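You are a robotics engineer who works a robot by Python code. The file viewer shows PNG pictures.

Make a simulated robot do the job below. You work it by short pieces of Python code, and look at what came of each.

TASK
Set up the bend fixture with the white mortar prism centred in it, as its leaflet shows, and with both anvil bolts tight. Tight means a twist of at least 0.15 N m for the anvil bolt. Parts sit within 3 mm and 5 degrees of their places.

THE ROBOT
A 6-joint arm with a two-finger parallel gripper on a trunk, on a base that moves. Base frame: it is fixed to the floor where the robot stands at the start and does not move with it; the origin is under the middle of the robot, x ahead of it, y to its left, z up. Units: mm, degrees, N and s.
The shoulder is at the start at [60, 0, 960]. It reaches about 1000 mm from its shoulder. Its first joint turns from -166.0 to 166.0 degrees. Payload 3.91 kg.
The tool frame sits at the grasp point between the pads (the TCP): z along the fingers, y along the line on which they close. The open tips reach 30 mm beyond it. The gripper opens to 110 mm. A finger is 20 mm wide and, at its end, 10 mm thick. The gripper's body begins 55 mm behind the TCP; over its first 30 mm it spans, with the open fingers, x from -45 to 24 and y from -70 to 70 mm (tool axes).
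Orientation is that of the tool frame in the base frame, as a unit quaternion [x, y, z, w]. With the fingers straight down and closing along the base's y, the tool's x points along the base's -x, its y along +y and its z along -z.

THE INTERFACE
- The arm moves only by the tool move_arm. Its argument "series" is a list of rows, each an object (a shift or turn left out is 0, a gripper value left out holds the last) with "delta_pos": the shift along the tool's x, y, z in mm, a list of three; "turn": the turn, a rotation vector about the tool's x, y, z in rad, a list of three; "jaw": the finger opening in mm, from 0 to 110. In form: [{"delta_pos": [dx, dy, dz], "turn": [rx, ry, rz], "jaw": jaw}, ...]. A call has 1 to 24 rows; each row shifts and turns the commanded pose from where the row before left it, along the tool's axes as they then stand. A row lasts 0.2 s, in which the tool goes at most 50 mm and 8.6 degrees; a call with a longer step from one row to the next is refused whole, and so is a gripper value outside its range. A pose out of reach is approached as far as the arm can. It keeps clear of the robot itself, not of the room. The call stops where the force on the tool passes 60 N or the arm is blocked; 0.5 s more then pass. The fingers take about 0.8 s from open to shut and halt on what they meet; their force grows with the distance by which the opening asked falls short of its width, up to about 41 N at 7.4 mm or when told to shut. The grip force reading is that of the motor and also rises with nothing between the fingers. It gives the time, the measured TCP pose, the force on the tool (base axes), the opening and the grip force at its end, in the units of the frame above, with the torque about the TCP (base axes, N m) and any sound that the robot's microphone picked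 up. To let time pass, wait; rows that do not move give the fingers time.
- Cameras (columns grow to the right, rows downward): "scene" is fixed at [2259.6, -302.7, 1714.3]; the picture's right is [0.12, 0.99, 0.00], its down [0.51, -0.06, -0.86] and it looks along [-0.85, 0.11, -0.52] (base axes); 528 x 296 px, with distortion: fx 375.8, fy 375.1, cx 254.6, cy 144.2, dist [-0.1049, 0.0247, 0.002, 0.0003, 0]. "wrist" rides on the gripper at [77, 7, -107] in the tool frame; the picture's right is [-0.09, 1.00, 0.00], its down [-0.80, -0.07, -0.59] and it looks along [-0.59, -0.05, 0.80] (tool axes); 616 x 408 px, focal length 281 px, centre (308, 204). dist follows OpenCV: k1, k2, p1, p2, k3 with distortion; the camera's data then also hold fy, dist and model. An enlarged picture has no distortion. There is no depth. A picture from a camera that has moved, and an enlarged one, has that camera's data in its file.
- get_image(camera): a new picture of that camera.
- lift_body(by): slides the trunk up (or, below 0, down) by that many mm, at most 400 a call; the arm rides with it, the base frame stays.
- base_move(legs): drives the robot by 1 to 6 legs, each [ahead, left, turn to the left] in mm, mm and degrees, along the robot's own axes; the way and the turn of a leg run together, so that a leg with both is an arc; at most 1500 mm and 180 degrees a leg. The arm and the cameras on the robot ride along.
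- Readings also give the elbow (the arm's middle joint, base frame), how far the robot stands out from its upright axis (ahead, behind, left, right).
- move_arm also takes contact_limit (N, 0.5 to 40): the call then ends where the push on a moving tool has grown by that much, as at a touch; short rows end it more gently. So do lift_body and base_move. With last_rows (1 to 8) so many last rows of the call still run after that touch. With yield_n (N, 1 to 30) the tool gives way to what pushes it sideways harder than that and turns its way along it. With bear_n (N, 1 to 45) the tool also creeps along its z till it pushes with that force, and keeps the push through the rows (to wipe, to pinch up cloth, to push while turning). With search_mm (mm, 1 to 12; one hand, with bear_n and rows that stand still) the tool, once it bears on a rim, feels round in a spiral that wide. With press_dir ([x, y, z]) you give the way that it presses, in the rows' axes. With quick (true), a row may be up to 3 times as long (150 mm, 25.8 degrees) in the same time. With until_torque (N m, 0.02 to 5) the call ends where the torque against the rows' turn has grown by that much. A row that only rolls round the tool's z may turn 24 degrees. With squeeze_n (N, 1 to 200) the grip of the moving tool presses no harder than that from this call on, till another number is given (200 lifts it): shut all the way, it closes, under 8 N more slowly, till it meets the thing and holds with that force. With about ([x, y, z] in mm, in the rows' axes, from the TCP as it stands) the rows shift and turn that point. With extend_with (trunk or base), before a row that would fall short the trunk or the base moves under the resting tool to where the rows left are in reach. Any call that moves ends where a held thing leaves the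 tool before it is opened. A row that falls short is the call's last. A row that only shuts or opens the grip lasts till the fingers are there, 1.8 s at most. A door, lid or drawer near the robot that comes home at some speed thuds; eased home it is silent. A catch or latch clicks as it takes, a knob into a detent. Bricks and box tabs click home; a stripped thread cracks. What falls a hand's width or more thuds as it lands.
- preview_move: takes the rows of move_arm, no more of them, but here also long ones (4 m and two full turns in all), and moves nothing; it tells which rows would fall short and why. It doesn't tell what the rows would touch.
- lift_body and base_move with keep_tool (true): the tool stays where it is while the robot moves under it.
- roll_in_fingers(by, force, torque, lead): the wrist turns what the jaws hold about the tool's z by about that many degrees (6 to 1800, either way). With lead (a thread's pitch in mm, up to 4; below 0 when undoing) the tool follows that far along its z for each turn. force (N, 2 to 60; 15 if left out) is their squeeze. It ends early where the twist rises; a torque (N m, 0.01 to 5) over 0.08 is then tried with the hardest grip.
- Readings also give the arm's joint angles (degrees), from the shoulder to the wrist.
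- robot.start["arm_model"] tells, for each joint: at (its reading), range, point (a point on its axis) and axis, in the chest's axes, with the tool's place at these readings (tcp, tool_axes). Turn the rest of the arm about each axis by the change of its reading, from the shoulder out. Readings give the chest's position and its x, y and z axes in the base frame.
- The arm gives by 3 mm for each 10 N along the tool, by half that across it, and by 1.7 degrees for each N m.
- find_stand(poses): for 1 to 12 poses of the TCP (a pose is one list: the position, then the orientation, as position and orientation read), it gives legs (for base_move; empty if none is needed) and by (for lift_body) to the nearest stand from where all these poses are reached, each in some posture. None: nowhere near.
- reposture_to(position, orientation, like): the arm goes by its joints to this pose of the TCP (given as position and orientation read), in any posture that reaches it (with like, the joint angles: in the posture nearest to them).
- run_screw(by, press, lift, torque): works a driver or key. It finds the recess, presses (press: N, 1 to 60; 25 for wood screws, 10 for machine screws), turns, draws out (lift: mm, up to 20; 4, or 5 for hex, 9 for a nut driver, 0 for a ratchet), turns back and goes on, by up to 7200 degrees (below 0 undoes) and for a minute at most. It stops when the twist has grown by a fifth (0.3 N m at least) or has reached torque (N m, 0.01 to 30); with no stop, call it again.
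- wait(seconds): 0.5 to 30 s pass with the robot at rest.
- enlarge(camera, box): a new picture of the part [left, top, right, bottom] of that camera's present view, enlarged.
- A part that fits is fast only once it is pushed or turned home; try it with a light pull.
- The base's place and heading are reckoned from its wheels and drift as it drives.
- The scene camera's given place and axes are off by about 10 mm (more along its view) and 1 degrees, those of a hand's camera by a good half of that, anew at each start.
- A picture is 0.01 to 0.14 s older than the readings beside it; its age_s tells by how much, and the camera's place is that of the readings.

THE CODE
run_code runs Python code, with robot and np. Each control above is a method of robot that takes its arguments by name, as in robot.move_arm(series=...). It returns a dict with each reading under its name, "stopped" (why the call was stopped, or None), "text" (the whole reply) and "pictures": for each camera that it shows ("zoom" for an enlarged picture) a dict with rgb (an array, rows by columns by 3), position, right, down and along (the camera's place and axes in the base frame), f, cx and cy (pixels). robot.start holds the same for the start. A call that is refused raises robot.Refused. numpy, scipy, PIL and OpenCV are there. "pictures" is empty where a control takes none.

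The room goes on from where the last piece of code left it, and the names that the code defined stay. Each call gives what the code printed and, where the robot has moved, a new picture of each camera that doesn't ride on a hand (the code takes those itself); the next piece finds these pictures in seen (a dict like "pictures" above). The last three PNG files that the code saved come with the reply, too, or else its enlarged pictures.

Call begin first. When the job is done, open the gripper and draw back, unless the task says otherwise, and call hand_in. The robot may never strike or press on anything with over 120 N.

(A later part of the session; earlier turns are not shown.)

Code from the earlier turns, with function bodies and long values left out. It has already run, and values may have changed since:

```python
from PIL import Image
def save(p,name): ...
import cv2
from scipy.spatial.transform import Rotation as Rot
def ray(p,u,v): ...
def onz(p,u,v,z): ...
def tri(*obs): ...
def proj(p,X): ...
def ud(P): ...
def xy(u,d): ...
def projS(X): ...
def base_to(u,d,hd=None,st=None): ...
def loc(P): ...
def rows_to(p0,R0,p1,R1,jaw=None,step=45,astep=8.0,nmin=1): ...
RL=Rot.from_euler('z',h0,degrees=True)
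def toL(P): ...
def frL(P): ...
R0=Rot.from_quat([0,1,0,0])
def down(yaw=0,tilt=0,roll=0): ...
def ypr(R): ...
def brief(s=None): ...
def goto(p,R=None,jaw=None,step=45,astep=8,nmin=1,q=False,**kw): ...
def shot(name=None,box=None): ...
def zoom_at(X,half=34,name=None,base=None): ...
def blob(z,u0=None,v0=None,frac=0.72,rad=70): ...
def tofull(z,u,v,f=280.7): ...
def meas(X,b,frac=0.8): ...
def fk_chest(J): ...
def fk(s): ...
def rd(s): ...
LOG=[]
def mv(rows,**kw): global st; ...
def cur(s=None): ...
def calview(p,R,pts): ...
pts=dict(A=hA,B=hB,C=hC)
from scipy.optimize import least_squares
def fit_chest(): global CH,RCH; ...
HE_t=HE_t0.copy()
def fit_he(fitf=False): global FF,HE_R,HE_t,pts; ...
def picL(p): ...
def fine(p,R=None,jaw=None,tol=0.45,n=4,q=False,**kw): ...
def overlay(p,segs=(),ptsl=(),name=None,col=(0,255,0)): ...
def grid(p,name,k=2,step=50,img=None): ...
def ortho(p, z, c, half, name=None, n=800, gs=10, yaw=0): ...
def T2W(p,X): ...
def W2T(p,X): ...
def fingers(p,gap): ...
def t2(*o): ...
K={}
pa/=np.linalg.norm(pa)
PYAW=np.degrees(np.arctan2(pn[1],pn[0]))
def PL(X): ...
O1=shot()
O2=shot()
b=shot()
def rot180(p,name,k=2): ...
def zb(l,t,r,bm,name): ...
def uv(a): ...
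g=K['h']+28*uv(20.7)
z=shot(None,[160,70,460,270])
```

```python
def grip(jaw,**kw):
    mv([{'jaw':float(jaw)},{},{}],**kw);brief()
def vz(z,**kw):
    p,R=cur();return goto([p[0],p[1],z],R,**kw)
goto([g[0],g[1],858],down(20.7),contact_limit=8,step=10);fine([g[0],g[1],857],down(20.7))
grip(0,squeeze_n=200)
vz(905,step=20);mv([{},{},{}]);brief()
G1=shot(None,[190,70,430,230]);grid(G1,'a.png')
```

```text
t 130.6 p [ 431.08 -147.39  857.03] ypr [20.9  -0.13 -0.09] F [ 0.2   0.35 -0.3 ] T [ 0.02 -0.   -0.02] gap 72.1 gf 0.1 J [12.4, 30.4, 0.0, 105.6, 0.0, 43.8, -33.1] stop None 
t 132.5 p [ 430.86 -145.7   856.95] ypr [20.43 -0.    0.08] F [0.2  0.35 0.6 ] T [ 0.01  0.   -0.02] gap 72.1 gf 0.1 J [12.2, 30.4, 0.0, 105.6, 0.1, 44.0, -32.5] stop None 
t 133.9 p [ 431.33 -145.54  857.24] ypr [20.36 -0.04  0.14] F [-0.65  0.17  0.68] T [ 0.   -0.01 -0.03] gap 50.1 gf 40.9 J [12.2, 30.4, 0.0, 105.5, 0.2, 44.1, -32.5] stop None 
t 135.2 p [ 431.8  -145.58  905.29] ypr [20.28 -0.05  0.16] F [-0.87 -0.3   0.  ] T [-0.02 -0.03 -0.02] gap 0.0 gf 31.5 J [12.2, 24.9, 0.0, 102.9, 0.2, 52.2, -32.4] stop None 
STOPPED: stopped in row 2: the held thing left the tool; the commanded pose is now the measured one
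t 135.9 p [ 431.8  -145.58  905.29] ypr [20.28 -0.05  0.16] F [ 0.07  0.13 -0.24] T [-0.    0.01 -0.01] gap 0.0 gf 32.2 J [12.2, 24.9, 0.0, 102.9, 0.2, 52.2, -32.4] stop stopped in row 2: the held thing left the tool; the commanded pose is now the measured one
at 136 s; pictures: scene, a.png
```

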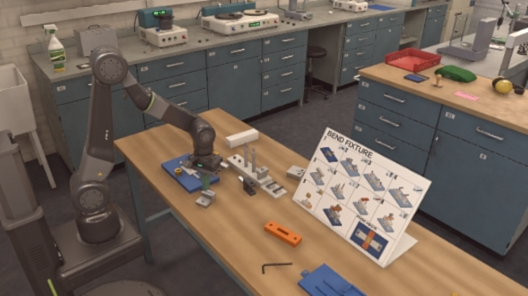

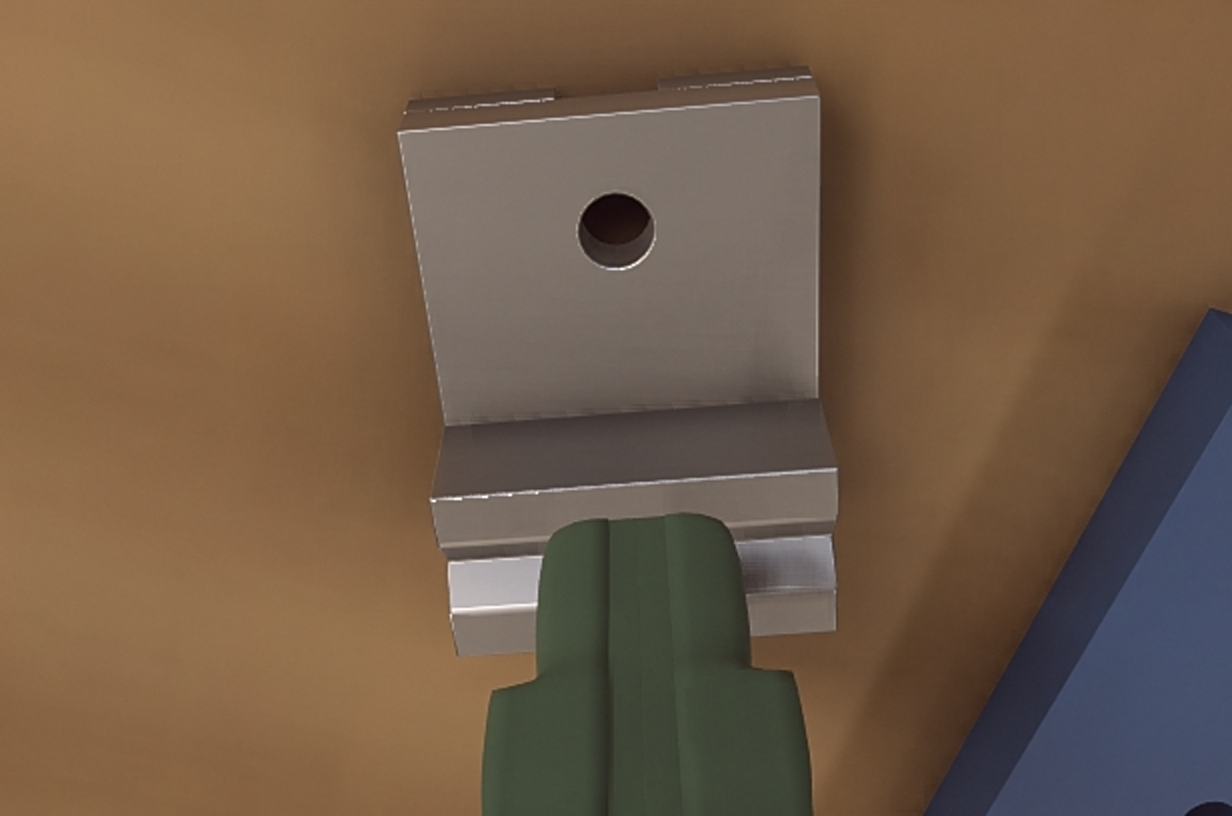

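```python
for s in LOG[-3:]: print(s['text'],'\n')
grip(72)
z=shot(None,[160,70,460,270]);grid(z,'b.png',img=overlay(z,fingers(z,72),[K[n] for n in ('f-','f+','t-','t+','h')]))
```

```text
time: 133.9
position: [1120.7, -336.1, 857.8]
orientation: [0.942, -0.335, 0.0, 0.001]
contact_force: [0.0, -1.5, 2.2]
mean force: [0.18, -0.65, 0.68]
wrist_torque: [0.01, 0.01, -0.03]
finger_gap: 50.1
grasp_force: 40.9
joint angles: [12.2, 30.4, 0.0, 105.5, 0.2, 44.1, -32.5]
elbow: [1126.4, -561.8, 1356.8]
joints allow a turn about the tool's z of: [200.0, -140.0]
trunk travel left (down, up): [-375.0, 165.0]
robot x, y, heading: [1213.0, -781.0, 120.4]
stands out: [494.0, 280.0, 280.0, 280.0]
chest position: [1212.8, -776.7, 959.5]
chest axes: [[-0.5094, 0.8606, -0.0005], [-0.8606, -0.5094, 0.0003], [0.0, 0.0006, 1.0]] 

time: 135.2
position: [1121.2, -334.7, 904.6]
orientation: [0.942, -0.335, 0.0, 0.002]
contact_force: [0.7, -0.6, 0.0]
wrist_torque: [0.04, 0.0, -0.02]
finger_gap: 0.0
grasp_force: 31.5
joint angles: [12.2, 24.9, 0.0, 102.9, 0.2, 52.2, -32.4]
elbow: [1138.1, -595.3, 1369.3]
joints allow a turn about the tool's z of: [200.0, -140.0]
trunk travel left (down, up): [-375.0, 165.0]
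robot x, y, heading: [1213.0, -781.0, 120.4]
stands out: [494.0, 280.0, 280.0, 280.0]
chest position: [1212.8, -776.4, 959.5]
chest axes: [[-0.5093, 0.8606, -0.0007], [-0.8606, -0.5093, 0.0004], [-0.0001, 0.0008, 1.0]] 

time: 135.9
position: [1121.2, -334.8, 904.5]
orientation: [0.942, -0.336, 0.0, 0.002]
contact_force: [0.7, -0.3, 0.7]
mean force: [-0.15, -0.01, -0.24]
wrist_torque: [-0.01, -0.01, -0.01]
finger_gap: 0.0
grasp_force: 32.2
joint angles: [12.2, 24.9, 0.0, 102.9, 0.2, 52.2, -32.4]
elbow: [1138.1, -595.3, 1369.3]
joints allow a turn about the tool's z of: [200.0, -140.0]
trunk travel left (down, up): [-375.0, 165.0]
robot x, y, heading: [1213.0, -781.0, 120.4]
stands out: [494.0, 280.0, 280.0, 280.0]
chest position: [1212.8, -776.5, 959.5]
chest axes: [[-0.5093, 0.8606, -0.0007], [-0.8606, -0.5093, 0.0004], [-0.0001, 0.0008, 1.0]]
stopped in row 2: the held thing left the tool; the commanded pose is now the measured one 

t 137.2 p [ 432.49 -145.03  905.49] ypr [20.38  0.12  0.26] F [-0.1   0.08  0.22] T [ 0.04 -0.03  0.  ] gap 72.4 gf 0.1 J [12.1, 25.0, 0.0, 102.7, 0.2, 52.5, -32.4] stop None
at 137 s; pictures: scene, b.png
```

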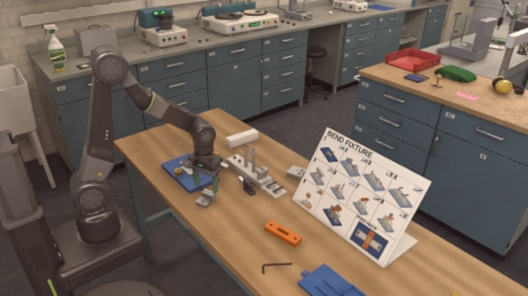

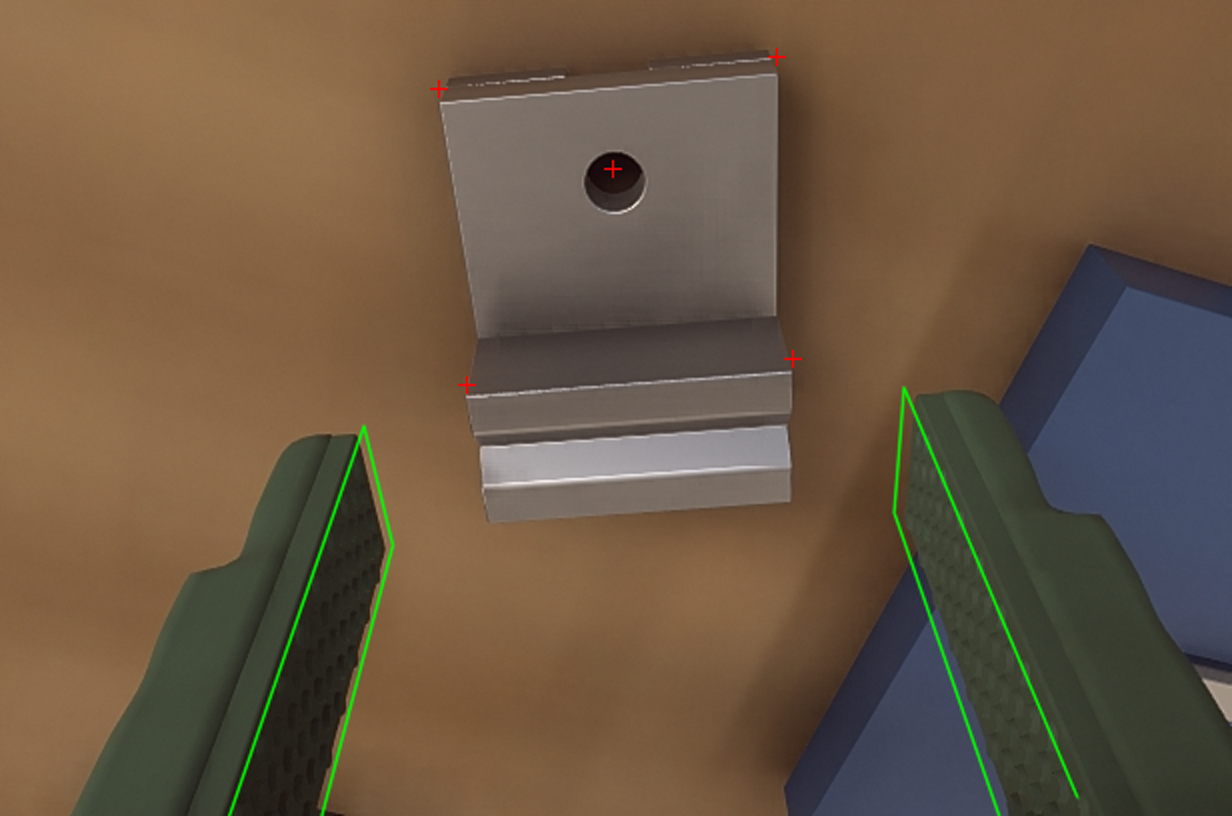

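```python
def anvil_pose(z,px,zt=835.5):
    f1,f2,h=[onz(z,u/2-.25,v/2-.25,zt) for u,v in px]
    d=f2-f1;a=np.degrees(np.arctan2(d[1],d[0]))-90
    return h,a
h,a=anvil_pose(z,[(441,102),(777,73),(615,182)]);print(h,a)
g=h+26*uv(a)
goto([g[0],g[1],857],down(a),contact_limit=8,step=10);fine([g[0],g[1],856],down(a))
grip(0);st=robot.wait(seconds=1);brief()
G0=shot(None,[190,110,430,270]);grid(G0,'a.png')
for d in (1,1,1,2):
    mv([{'delta_pos':[0,0,-d]},{},{},{}]);brief()
G1=shot(None,[190,110,430,270]);grid(G1,'b.png')
```

```text
[ 407.55 -154.66  835.5 ] 20.341887785145502
t 139.6 p [ 429.99 -146.71  857.41] ypr [20.27  0.07 -0.04] F [-0.79  0.23  0.1 ] T [-0.02  0.    0.  ] gap 72.4 gf 0.2 J [12.3, 30.3, 0.0, 105.7, -0.1, 44.0, -32.3] stop None 
t 142.1 p [ 431.71 -145.69  855.38] ypr [20.37 -0.1  -0.14] F [-0.17  0.1   0.5 ] T [ 0.01 -0.03 -0.01] gap 72.4 gf 0.1 J [12.1, 30.6, 0.0, 105.7, -0.1, 43.5, -32.2] stop None 
t 143.5 p [ 431.99 -145.5   856.04] ypr [20.3   0.03  0.02] F [ 0.28 -0.31  0.75] T [-0.03 -0.05 -0.03] gap 49.7 gf 40.8 J [12.1, 30.6, 0.0, 105.5, 0.0, 43.9, -32.2] stop None 
t 144.5 p [ 432.02 -145.76  856.12] ypr [20.37  0.07 -0.04] F [ 0.42 -1.1   1.88] T [-0.01  0.05  0.02] gap 49.7 gf 41.3 J [12.1, 30.6, 0.0, 105.5, -0.1, 43.9, -32.2] stop None 
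t 145.4 p [ 431.49 -145.39  855.67] ypr [20.3   0.03  0.02] F [-0.38 -0.41 -1.5 ] T [ 0.02 -0.    0.04] gap 49.7 gf 40.8 J [12.1, 30.6, 0.0, 105.6, 0.0, 43.8, -32.2] stop None 
t 146.3 p [ 432.49 -145.6   856.41] ypr [20.4   0.03  0.02] F [-0.21  0.03 -4.65] T [-0.   -0.04 -0.03] gap 49.7 gf 41.3 J [12.1, 30.6, 0.0, 105.4, 0.0, 44.0, -32.3] stop None 
t 147.2 p [ 432.14 -145.53  857.77] ypr [20.3   0.03  0.02] F [ 0.2   0.18 -4.42] T [-0.01 -0.03  0.01] gap 49.7 gf 40.8 J [12.1, 30.4, 0.0, 105.4, 0.0, 44.2, -32.2] stop None 
t 148.1 p [ 432.54 -144.92  859.51] ypr [20.4   0.03  0.02] F [ 0.01 -0.05 -4.85] T [ 0.01 -0.01  0.01] gap 49.7 gf 41.2 J [12.0, 30.2, 0.0, 105.3, 0.0, 44.5, -32.2] stop None
at 148 s; pictures: scene, a.png, b.png
```

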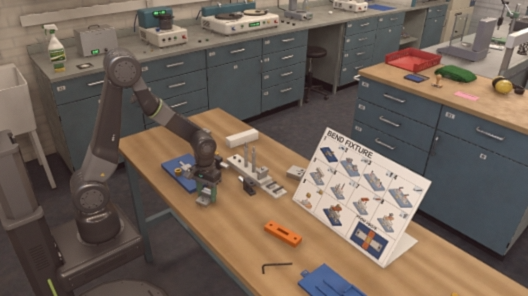

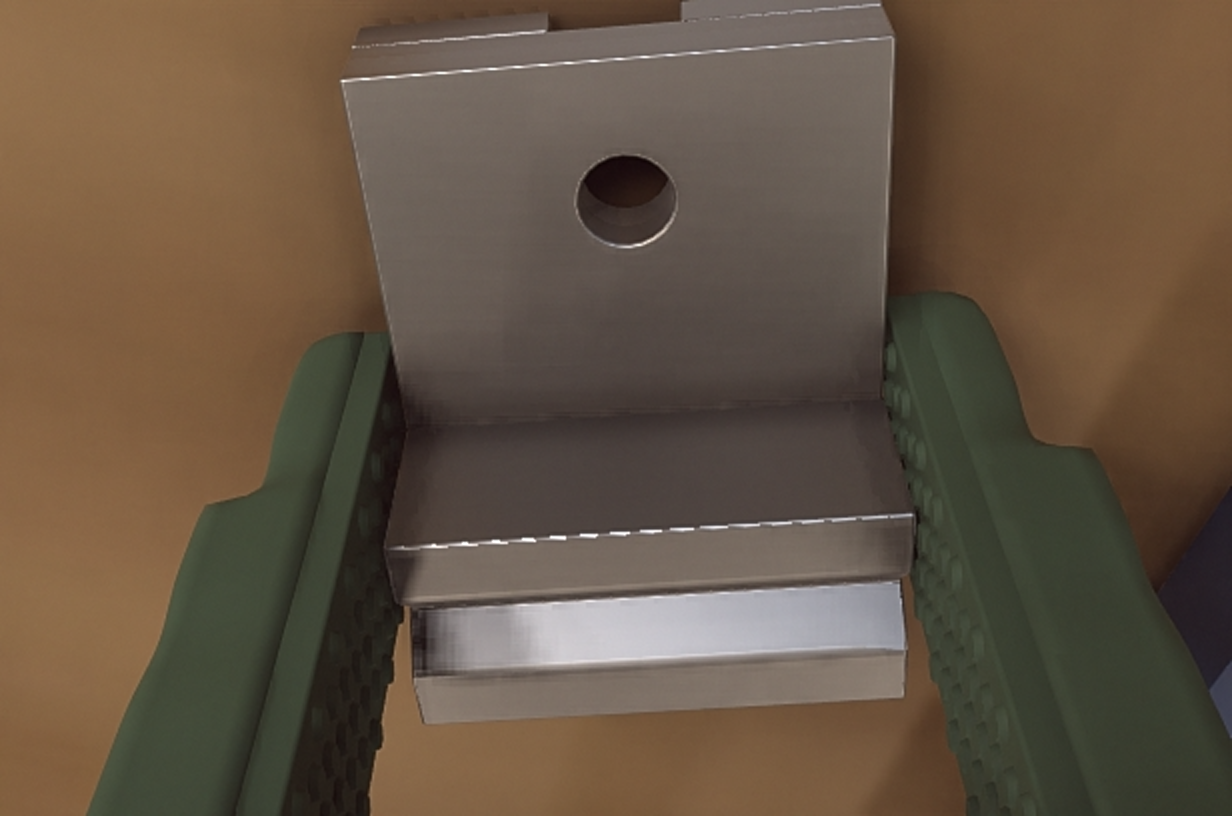

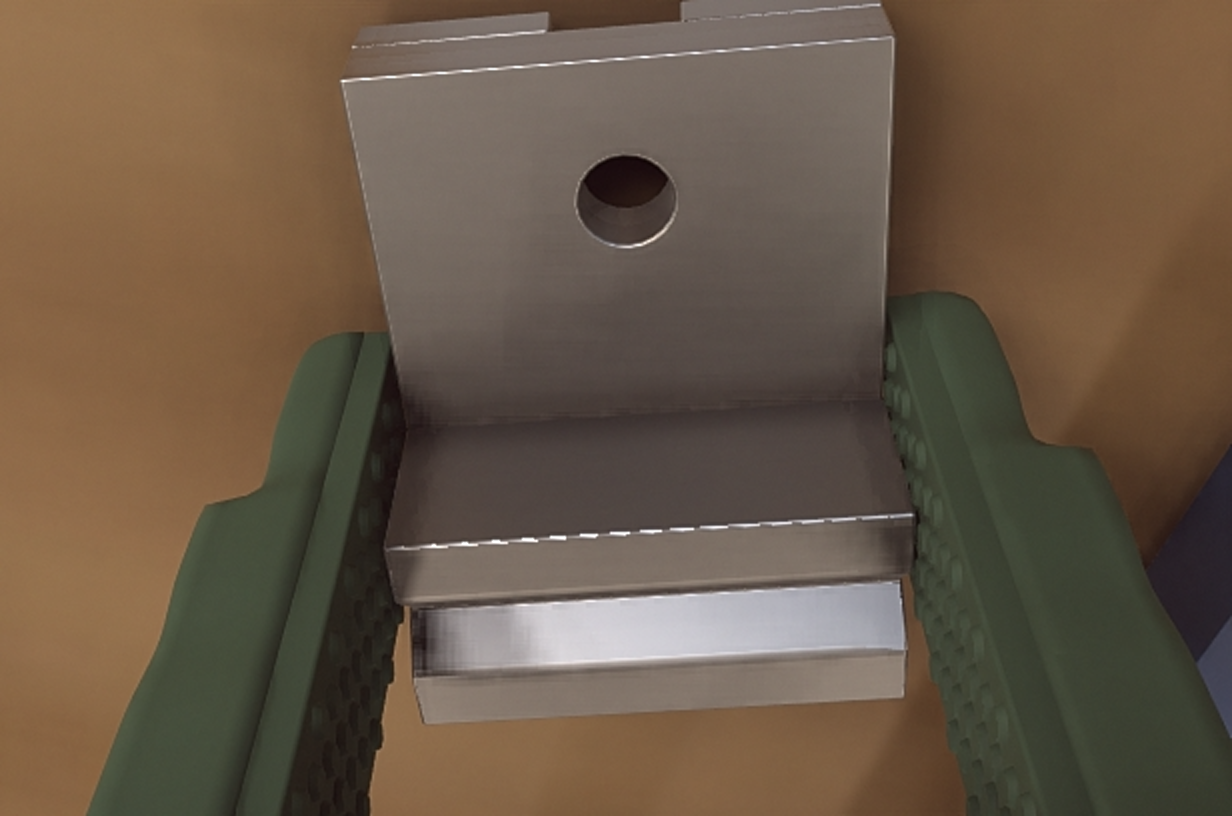

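```python
def shift(a,b,roi):
    l,t,r,bm=roi
    A=cv2.cvtColor(a['rgb'],cv2.COLOR_RGB2GRAY).astype(np.float32);B=cv2.cvtColor(b['rgb'],cv2.COLOR_RGB2GRAY).astype(np.float32)
    A=cv2.Laplacian(cv2.GaussianBlur(A,(0,0),1.2),cv2.CV_32F);B=cv2.Laplacian(cv2.GaussianBlur(B,(0,0),1.2),cv2.CV_32F)
    m=cv2.matchTemplate(B,A[t:bm,l:r],cv2.TM_CCOEFF_NORMED);_,mx,_,lc=cv2.minMaxLoc(m)
    return lc[0]-l,lc[1]-t,round(mx,2)
for zt in (866,875,890):
    vz(zt,step=3);mv([{},{}]);brief();z=shot(None,[190,110,430,270]);print(shift(G0,z,(220,60,420,340)))
grid(z,'a.png')
```

```text
t 149.1 p [ 432.41 -144.2   867.46] ypr [20.3   0.03  0.02] F [-0.34 -0.38 -4.6 ] T [0.05 0.01 0.04] gap 49.7 gf 40.7 J [11.9, 29.2, 0.0, 105.0, 0.0, 45.8, -32.0] stop None 
t 149.6 p [ 432.41 -144.2   867.46] ypr [20.3   0.03  0.02] F [-0.14 -0.12 -4.53] T [0.01 0.   0.04] gap 49.7 gf 41.3 J [11.9, 29.2, 0.0, 105.0, 0.0, 45.8, -32.0] stop None 
(0, 0, 0.99)
t 150.5 p [ 432.06 -145.51  875.16] ypr [20.4   0.03  0.02] F [ 0.27  0.07 -4.7 ] T [0.01 0.02 0.03] gap 49.7 gf 41.3 J [12.1, 28.3, 0.0, 104.6, 0.0, 47.1, -32.3] stop None 
t 151.0 p [ 432.27 -145.56  874.48] ypr [20.3   0.03  0.02] F [-0.26  0.08 -4.65] T [-0.01 -0.01  0.03] gap 49.7 gf 40.9 J [12.1, 28.4, 0.0, 104.6, 0.0, 47.0, -32.2] stop None 
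(0, 0, 0.99)
t 152.7 p [ 432.03 -144.82  890.01] ypr [20.3   0.12  0.08] F [ 0.09 -0.05 -4.7 ] T [-0.02 -0.02  0.01] gap 49.7 gf 41.2 J [12.0, 26.6, 0.0, 103.8, 0.0, 49.7, -32.1] stop None 
t 153.1 p [ 432.03 -144.82  890.01] ypr [20.3   0.12  0.08] F [ 0.25 -0.26 -4.93] T [-0.01 -0.01  0.  ] gap 49.7 gf 41.1 J [12.0, 26.6, 0.0, 103.8, 0.0, 49.7, -32.1] stop None 
(0, 0, 0.99)
at 153 s; pictures: scene, a.png
```

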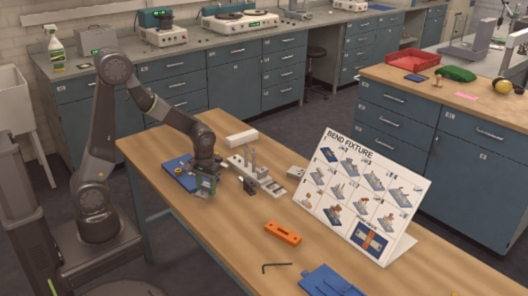

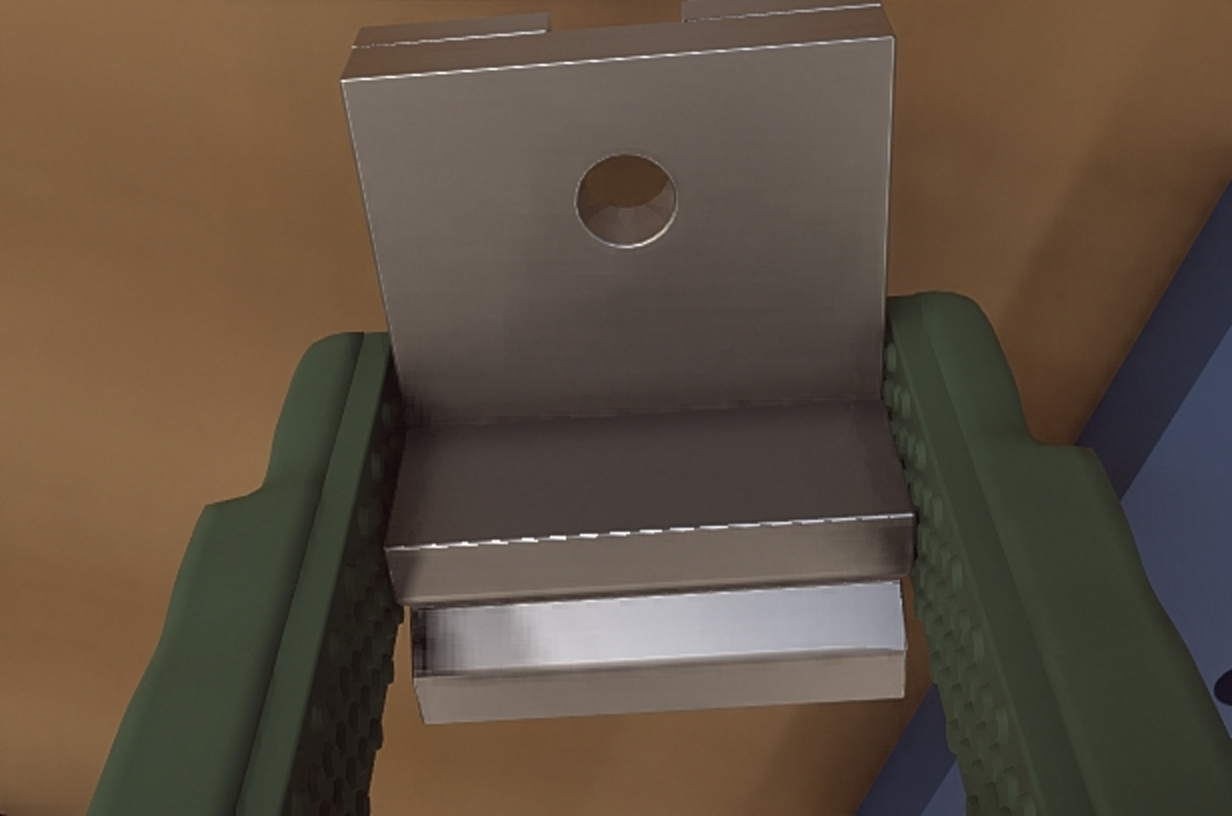

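```python
def pnp(z,obj,px,R_init,t_init,k=2):
    # pose of an object in the tool frame
    obj=np.array(obj,float);px=np.array(px,float)/k-(0.25 if k==2 else 0)
    def res(x):
        R=R_init*Rot.from_rotvec(x[3:]);return np.concatenate([proj(z,T2W(z,R.apply(o)+x[:3]))-q for o,q in zip(obj,px)])
    s=least_squares(res,np.r_[t_init,0,0,0]);x=s.x
    print('pnp t',x[:3],'rot',np.degrees(x[3:]),'rms',np.sqrt(np.mean(s.fun**2)))
    return x[:3],R_init*Rot.from_rotvec(x[3:])
ANV=[(-13.7,-24.55,0),(-13.7,24.55,0),(24.05,-24.55,0),(24.05,24.55,0),(24.15,-24.55,19.8),(24.15,24.55,19.8),(47.7,-24.55,19.7),(47.7,24.55,19.7),(0,0,0)]
tA,RA=pnp(z,ANV,[(342,81),(893,37),(405,425),(883,401),(386,549),(914,515),(424,724),(904,696),(627,201)],R0,[26,0,20])
print(W2T(G0,h))
def tool_for(Pw,Rw,t,R):
    Rt=Rw*R.inv();return np.array(Pw)-Rt.apply(t),Rt
YA=PYAW+90
tgt=np.r_[pts['A'][:2],842.2+13.6]-2*pa
pt,Rt=tool_for(tgt,Rot.from_euler('z',YA,degrees=True),tA,RA);print(pt,ypr(Rt))
vz(897,step=5)
goto([pt[0],pt[1]-25,897],down(YA),step=10,astep=4)
z=shot(None,[160,40,460,240]);grid(z,'a.png',img=overlay(z,[],[pts['A'],K['rail1'],K['rail2'],K['c1'],K['c2']]))
```

```text
pnp t [26.6   0.4  20.26] rot [-0.21 -0.12 -0.22] rms 0.9268233493251022
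[26.01  0.18 20.65]
[470.31 -16.93 876.  ] [89.53  0.12  0.21]
t 154.0 p [ 431.13 -144.63  898.77] ypr [20.4   0.03  0.02] F [-0.45  0.03 -4.7 ] T [-0.02 -0.03  0.  ] gap 49.7 gf 41.1 J [12.0, 25.5, 0.0, 103.5, 0.0, 51.0, -32.2] stop None 
t 158.1 p [472.   -40.07 895.55] ypr [89.04 -0.1  -0.15] F [-0.37  0.56 -4.7 ] T [ 0.02 -0.01  0.  ] gap 49.7 gf 41.0 J [-3.5, 27.4, 0.0, 101.2, 0.1, 51.2, -85.4] stop None
at 158 s; pictures: scene, a.png
```

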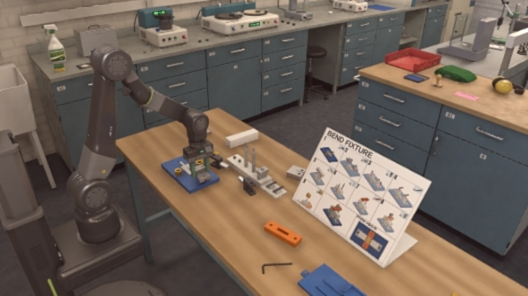

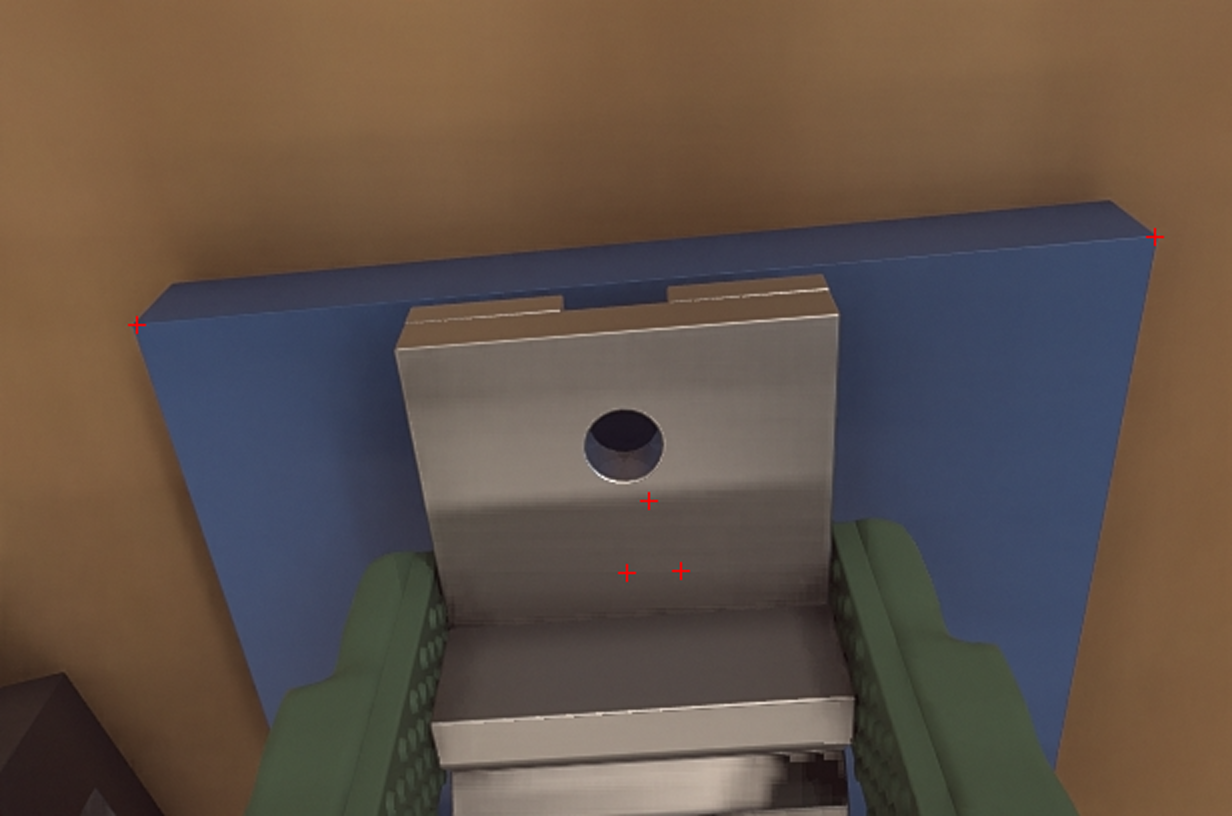

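```python
goto([pt[0],pt[1],890],Rt,step=8);fine([pt[0],pt[1],885],Rt,tol=0.4)
z=shot(None,[160,40,460,240]);grid(z,'a.png',img=overlay(z,[],[pts['A'],K['c1'],K['c2']]))
def descend(dz,lim=5,step=2,show=True):
    p,R=cur();n=int(np.ceil(abs(dz)/step));d=R.inv().apply([0,0,-dz/n])
    mv([{'delta_pos':[float(x) for x in d]} for i in range(n)],contact_limit=lim)
    if show: brief()
descend(11,lim=6,step=1)
mv([{},{},{}]);brief()
z=shot(None,[160,40,460,240]);grid(z,'b.png',img=overlay(z,[],[pts['A'],K['c1'],K['c2']]))
```

```text
t 159.2 p [470.11 -19.06 890.59] ypr [89.46  0.35  0.4 ] F [ 1.   -0.47 -4.5 ] T [ 0.01 -0.01 -0.02] gap 49.7 gf 41.0 J [-6.7, 27.8, 0.0, 101.8, -0.4, 50.8, -82.3] stop None 
t 161.6 p [470.07 -17.08 884.36] ypr [89.33  0.13 -0.08] F [ 0.17  0.48 -4.6 ] T [-0.03 -0.01  0.  ] gap 49.7 gf 41.2 J [-6.9, 28.3, 0.0, 102.4, -0.2, 49.2, -82.1] stop None 
STOPPED: stopped in row 10: the force on the tool changed by as much as was asked; the commanded pose now lies on the row's line, as far along as the tool got
t 164.2 p [469.55 -17.14 877.11] ypr [89.44  0.14  0.02] F [-0.27 -0.07 -4.  ] T [ 0.02  0.01 -0.01] gap 49.7 gf 40.8 J [-6.9, 29.1, 0.0, 102.8, -0.2, 48.1, -82.2] stop stopped in row 10: the force on the tool changed by as much as was asked; the commanded pose now lies on the row's line, as far along as the tool got 
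t 164.9 p [470.39 -17.03 877.52] ypr [89.44  0.13 -0.08] F [ 0.26 -0.04 -4.28] T [ 0.01 -0.01  0.02] gap 49.7 gf 40.7 J [-6.9, 29.1, 0.0, 102.7, -0.2, 48.1, -82.2] stop None
at 165 s; pictures: scene, a.png, b.png
```

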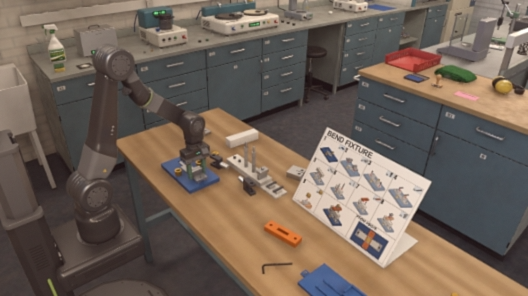

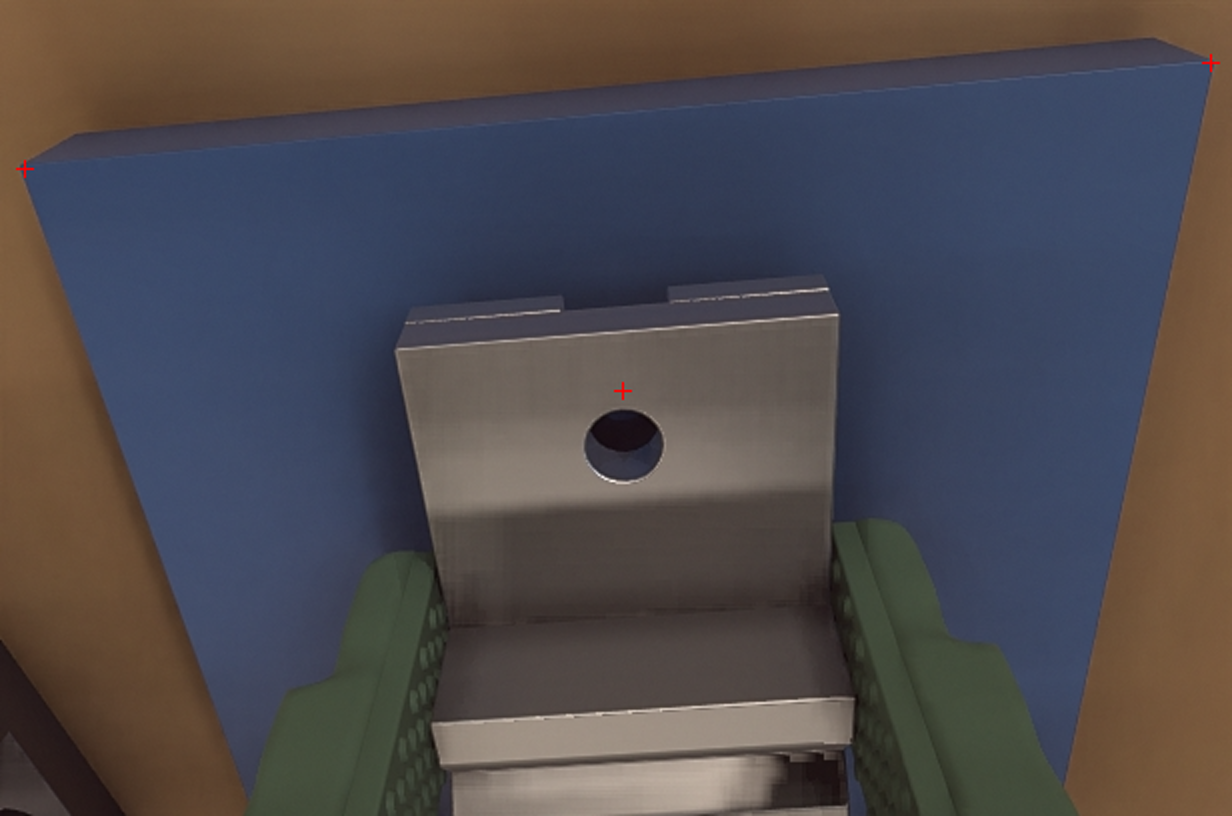

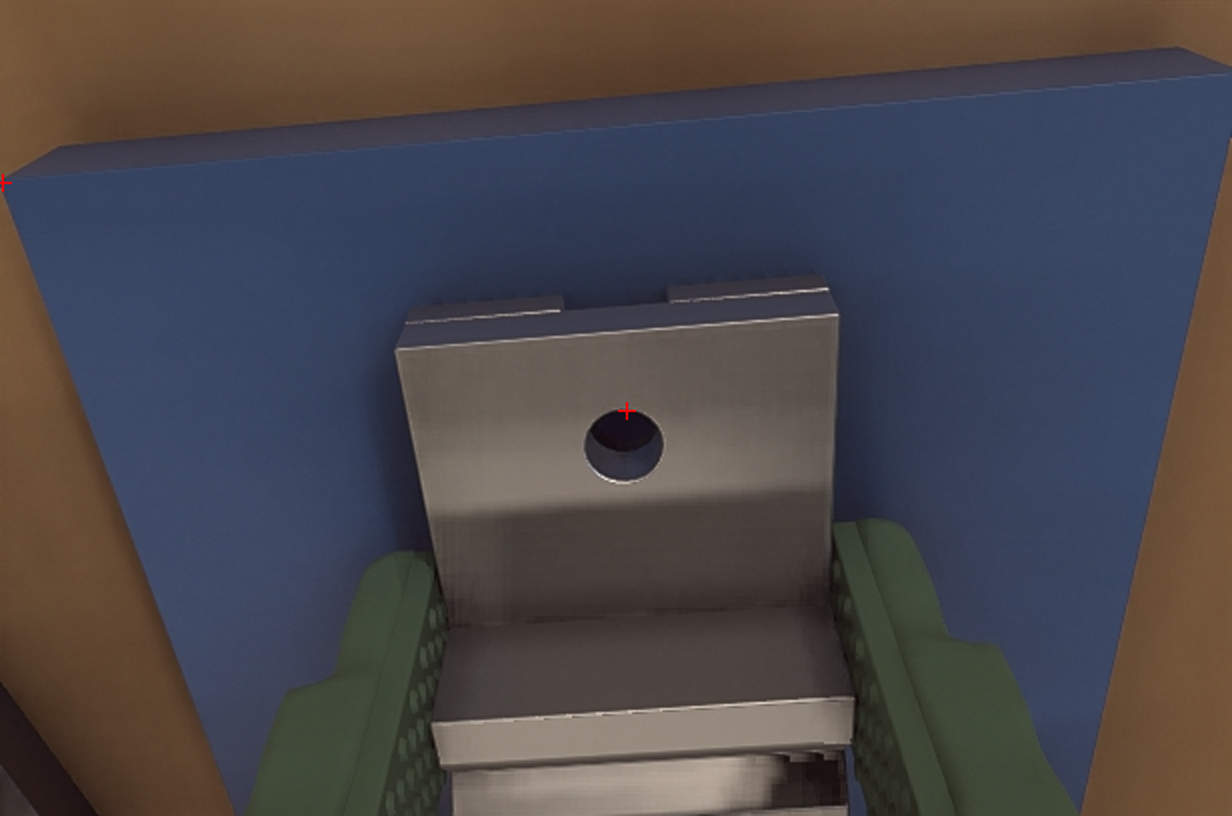

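```python
def nudge(d,n=1,hold=3,show=True,**kw):
    p,R=cur();dd=R.inv().apply(np.array(d,float)/n)
    mv([{'delta_pos':[float(x) for x in dd]} for i in range(n)]+[{} for i in range(hold)],**kw)
    if show: brief()
def held(t,R):
    p,Rt_=cur();return p+Rt_.apply(t),(Rt_*R).as_euler('ZYX',degrees=True)
for i in range(5):
    nudge(0.7*pa);P,e=held(tA,RA);print(PL(P),e)
    if RL.inv().apply(st['mean force'])@pa<-3: break
z=shot(None,[160,40,460,240]);grid(z,'b.png',img=overlay(z,[],[pts['A'],K['c1'],K['c2']]))
```

```text
t 165.9 p [470.06 -16.37 877.52] ypr [89.44  0.14  0.02] F [ 0.04  0.22 -4.49] T [ 0.04 -0.03 -0.03] gap 49.7 gf 40.8 J [-7.0, 29.1, 0.0, 102.7, -0.2, 48.2, -82.1] stop None 
[ -0.24 -87.25 857.33] [89.22  0.02 -0.19]
t 166.8 p [470.08 -15.66 877.52] ypr [89.34  0.14  0.02] F [-0.39 -0.   -4.26] T [ 0.    0.04 -0.01] gap 49.7 gf 40.9 J [-7.1, 29.1, 0.0, 102.7, -0.2, 48.2, -81.9] stop None 
[ -0.27 -86.54 857.33] [89.12  0.02 -0.19]
t 167.7 p [469.39 -14.88 876.88] ypr [89.37  0.29 -0.  ] F [ 0.57 -2.66 -4.64] T [-0.11  0.01 -0.01] gap 49.7 gf 41.1 J [-7.3, 29.1, 0.0, 102.9, -0.4, 48.0, -81.6] stop None 
[ -0.95 -85.82 856.75] [89.15  0.17 -0.21]
t 168.6 p [470.46 -14.57 877.17] ypr [89.4   0.45  0.07] F [-1.11 -4.64 -4.67] T [-0.12 -0.   -0.01] gap 49.7 gf 40.8 J [-7.4, 29.2, 0.0, 102.7, -0.6, 48.2, -81.4] stop None 
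[  0.1  -85.56 857.12] [89.18  0.33 -0.14]
at 169 s; pictures: scene, b.png
```

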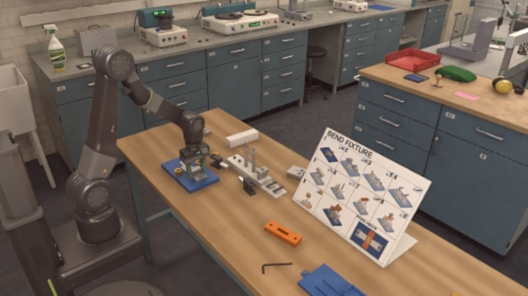

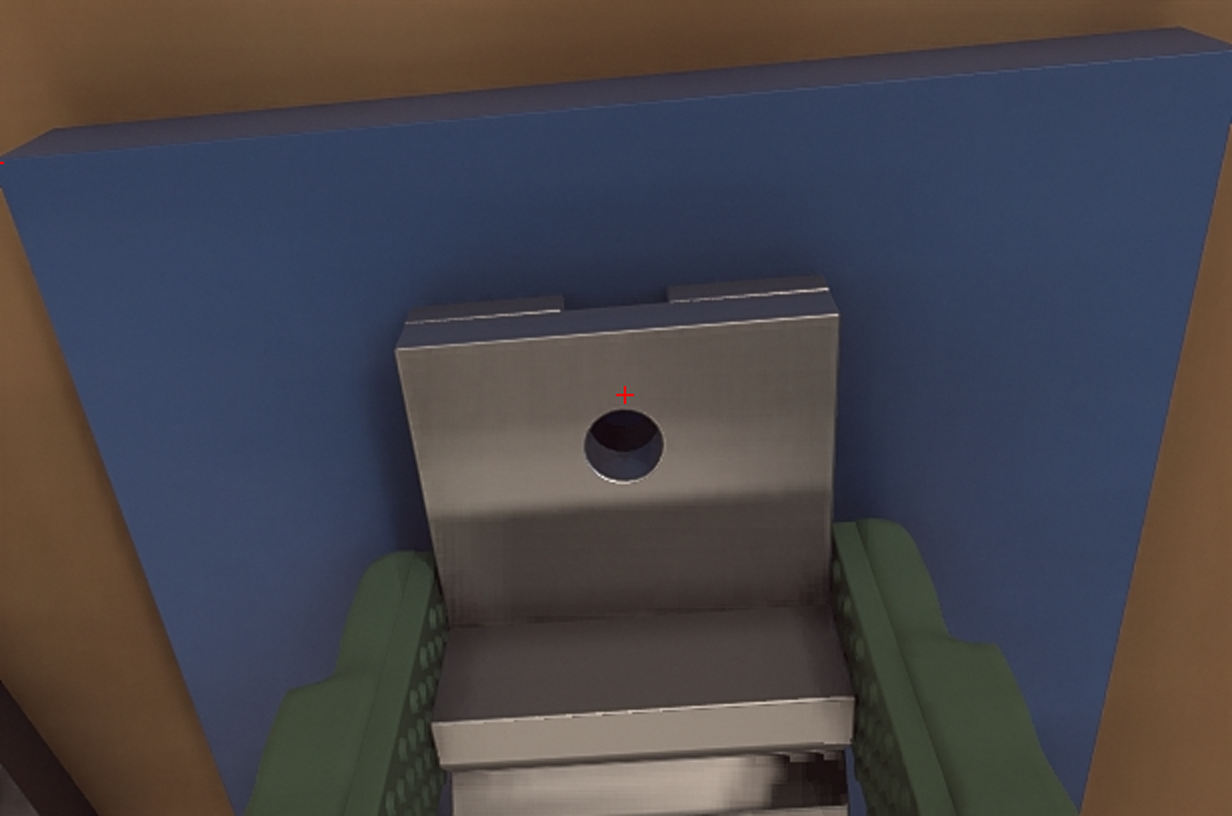

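```python
nudge(-0.4*pa+[0,0,-0.7])
for i in range(3):
    if st['mean force'][2]>-0.5: break
    nudge([0,0,-0.6])
grip(56);grip(70)
vz(925,step=15)
def look_down(X,yaw,h=170,tilt=0):
    # put the camera right above X
    R=down(yaw,tilt);c=np.array([X[0],X[1],X[2]+h]);return c-R.apply(HE_t),R
p,R=look_down(np.r_[pts['A'][:2],856],YA,185,15);print(p)
goto(p,R);fine(p,R);z=zoom_at(np.r_[pts['A'][:2],856],34);grid(z,'a.png',img=overlay(z,[],[np.r_[pts['A'][:2],856]]))
grid(shot(),'b.png')
```

```text
t 169.5 p [470.7  -14.27 877.08] ypr [89.44  0.36 -0.01] F [-1.88 -4.91 -2.02] T [-0.08 -0.02  0.02] gap 49.7 gf 40.7 J [-7.4, 29.2, 0.0, 102.7, -0.5, 48.1, -81.5] stop None 
t 170.4 p [470.7  -14.27 877.08] ypr [89.44  0.36 -0.01] F [-2.28 -5.23 -2.25] T [-0.08  0.01 -0.02] gap 49.7 gf 40.9 J [-7.4, 29.2, 0.0, 102.7, -0.5, 48.1, -81.5] stop None 
t 171.3 p [470.56 -14.72 877.  ] ypr [89.47  0.29 -0.  ] F [-2.44 -4.69  0.65] T [ 0.01  0.01 -0.03] gap 49.7 gf 40.9 J [-7.3, 29.2, 0.0, 102.7, -0.4, 48.1, -81.7] stop None 
t 173.2 p [470.69 -14.71 877.41] ypr [89.47  0.3   0.1 ] F [-0.16 -0.65 -1.22] T [ 0.01  0.03 -0.02] gap 56.1 gf 0.1 J [-7.3, 29.2, 0.0, 102.6, -0.4, 48.3, -81.7] stop None 
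t 174.2 p [470.  -14.8 877.7] ypr [89.47  0.3   0.1 ] F [ 0.37  0.13 -0.03] T [-0.02 -0.01  0.03] gap 70.1 gf 0.0 J [-7.3, 29.1, 0.0, 102.7, -0.4, 48.3, -81.7] stop None 
t 175.3 p [468.8  -14.79 922.2 ] ypr [89.37  0.27  0.2 ] F [-1.01  0.25 -0.2 ] T [ 0.04  0.02 -0.04] gap 70.1 gf 0.1 J [-7.3, 24.3, 0.0, 100.2, -0.3, 55.7, -81.7] stop None 
[474.14  14.   918.76]
t 176.9 p [475.42  13.44 918.46] ypr [89.25 14.79 -0.14] F [ 0.19  0.12 -0.2 ] T [ 0.03 -0.03 -0.01] gap 70.1 gf 0.0 J [-17.7, 26.9, 0.0, 101.7, -16.8, 57.2, -61.5] stop None 
t 179.6 p [475.39  14.16 918.46] ypr [89.35 14.79 -0.14] F [ 0.16 -0.32  0.5 ] T [ 0.   -0.01 -0.01] gap 70.1 gf 0.1 J [-17.8, 26.9, 0.0, 101.7, -16.8, 57.2, -61.5] stop None
at 180 s; pictures: scene, a.png, b.png
```

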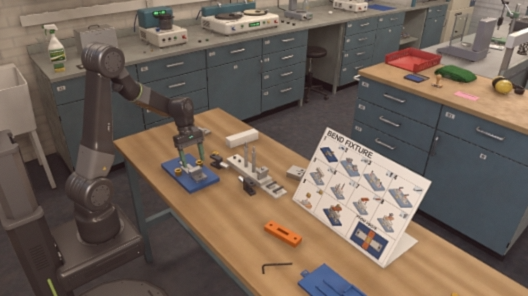

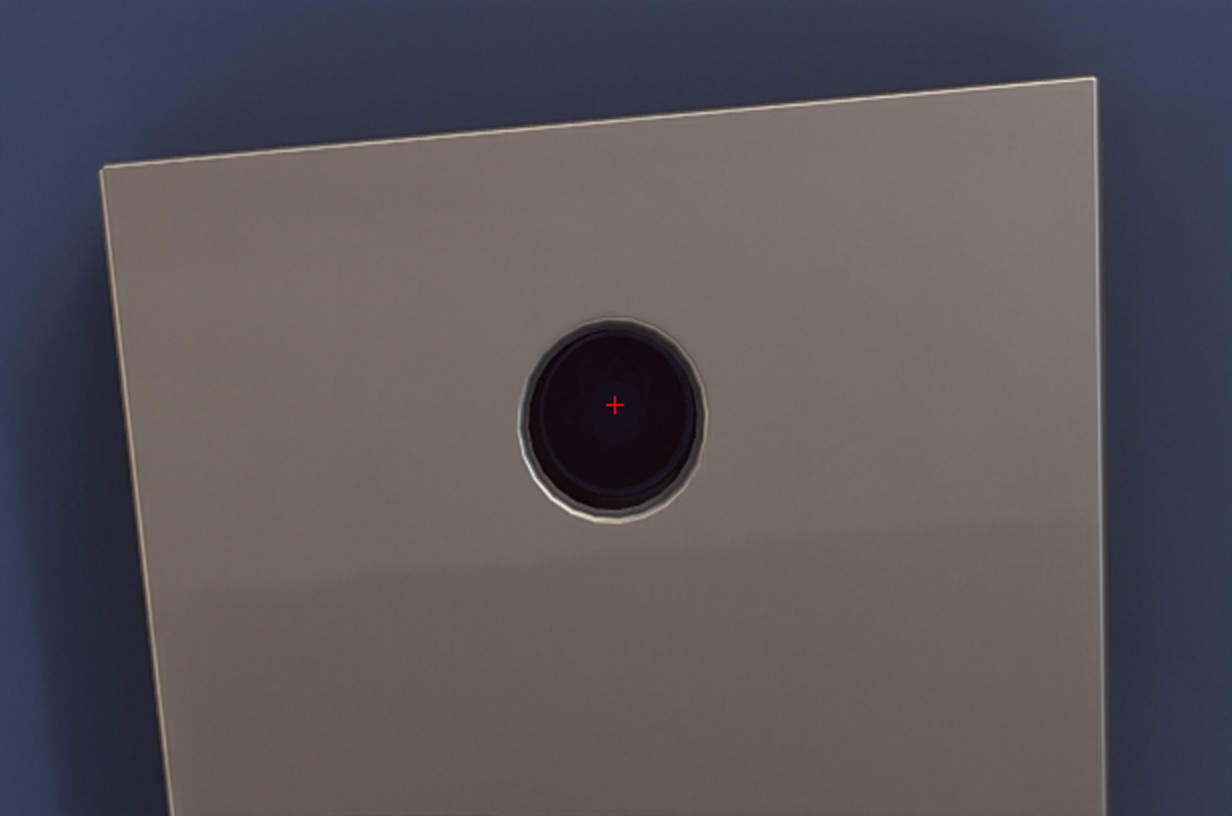

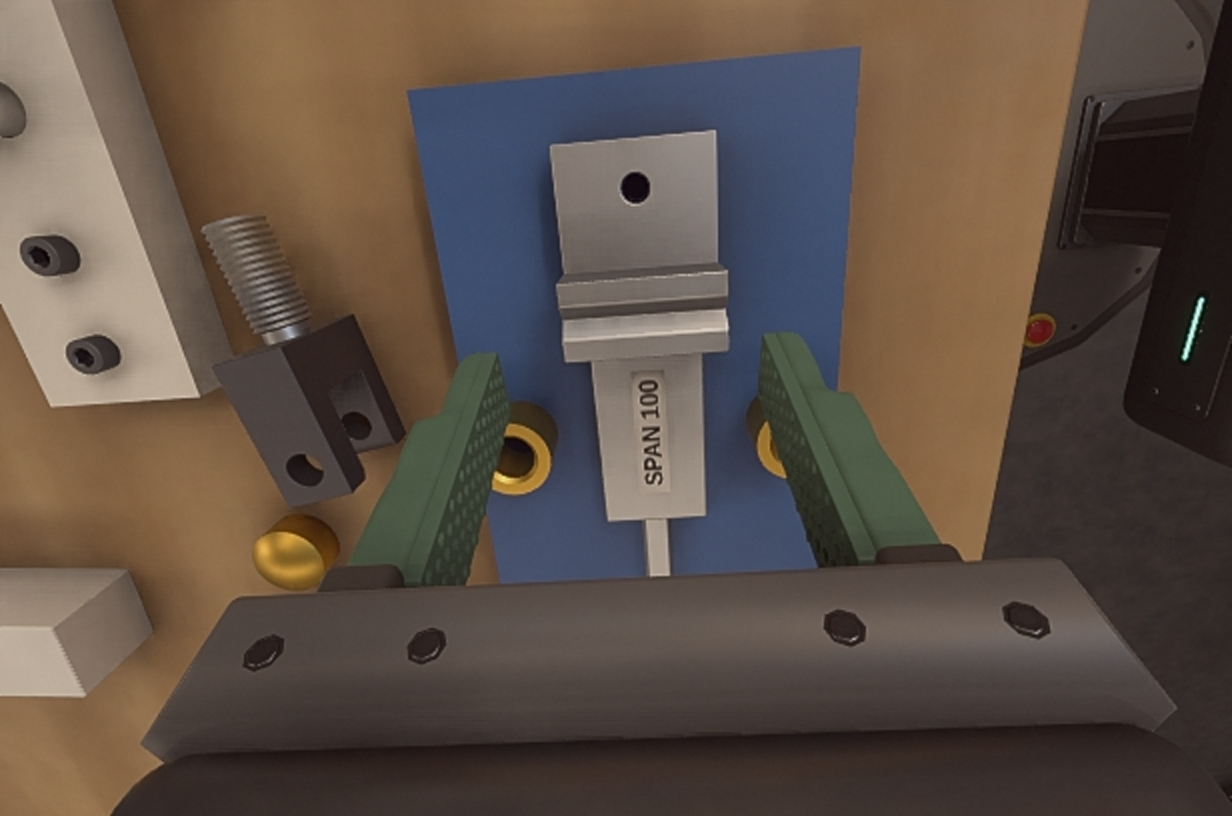

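```python
HA=onz(z,613/2-.25,420/2-.25,856);print(HA,PL(HA))
goto([480,60,1000],down(60,0));g=K['a_h']+26*uv(186.8)
goto([g[0],g[1],980],down(6.8));goto([g[0],g[1],910],down(6.8),jaw=72);fine([g[0],g[1],902],down(6.8))
z=shot(None,[190,70,430,230]);grid(z,'b.png',img=overlay(z,fingers(z,72),[K[n] for n in ('a_h','a_f1','a_f2','a_t1','a_t2')]))
```

```text
[469.81 -40.83 856.  ] [  0.16 -85.06 856.  ]
t 181.1 p [ 482.05   60.01 1002.32] ypr [59.74  0.08 -0.04] F [ 0.12 -0.19 -0.5 ] T [ 0.01 -0.01 -0.01] gap 70.1 gf 0.0 J [-17.1, 19.7, 0.0, 91.0, -0.1, 69.3, -42.4] stop None 
t 183.2 p [693.11 304.88 977.01] ypr [ 7.    0.35 -0.03] F [-0.18 -0.7   0.8 ] T [-0.01  0.03  0.  ] gap 70.1 gf 0.1 J [-31.1, 57.8, 0.0, 32.0, 0.1, 90.5, 24.3] stop None 
t 185.1 p [697.49 303.88 912.62] ypr [ 6.91 -0.46  0.12] F [-0.29  0.29  0.  ] T [ 0.03  0.02 -0.01] gap 71.9 gf 0.1 J [-30.9, 60.2, 0.0, 37.7, -0.1, 81.6, 24.2] stop None 
t 187.5 p [698.09 304.25 901.63] ypr [ 6.91 -0.19 -0.  ] F [-0.54 -0.73 -0.3 ] T [-0.03  0.02 -0.01] gap 71.9 gf 0.2 J [-30.9, 61.0, 0.0, 37.9, -0.1, 80.9, 24.2] stop None
at 188 s; pictures: scene, b.png
```

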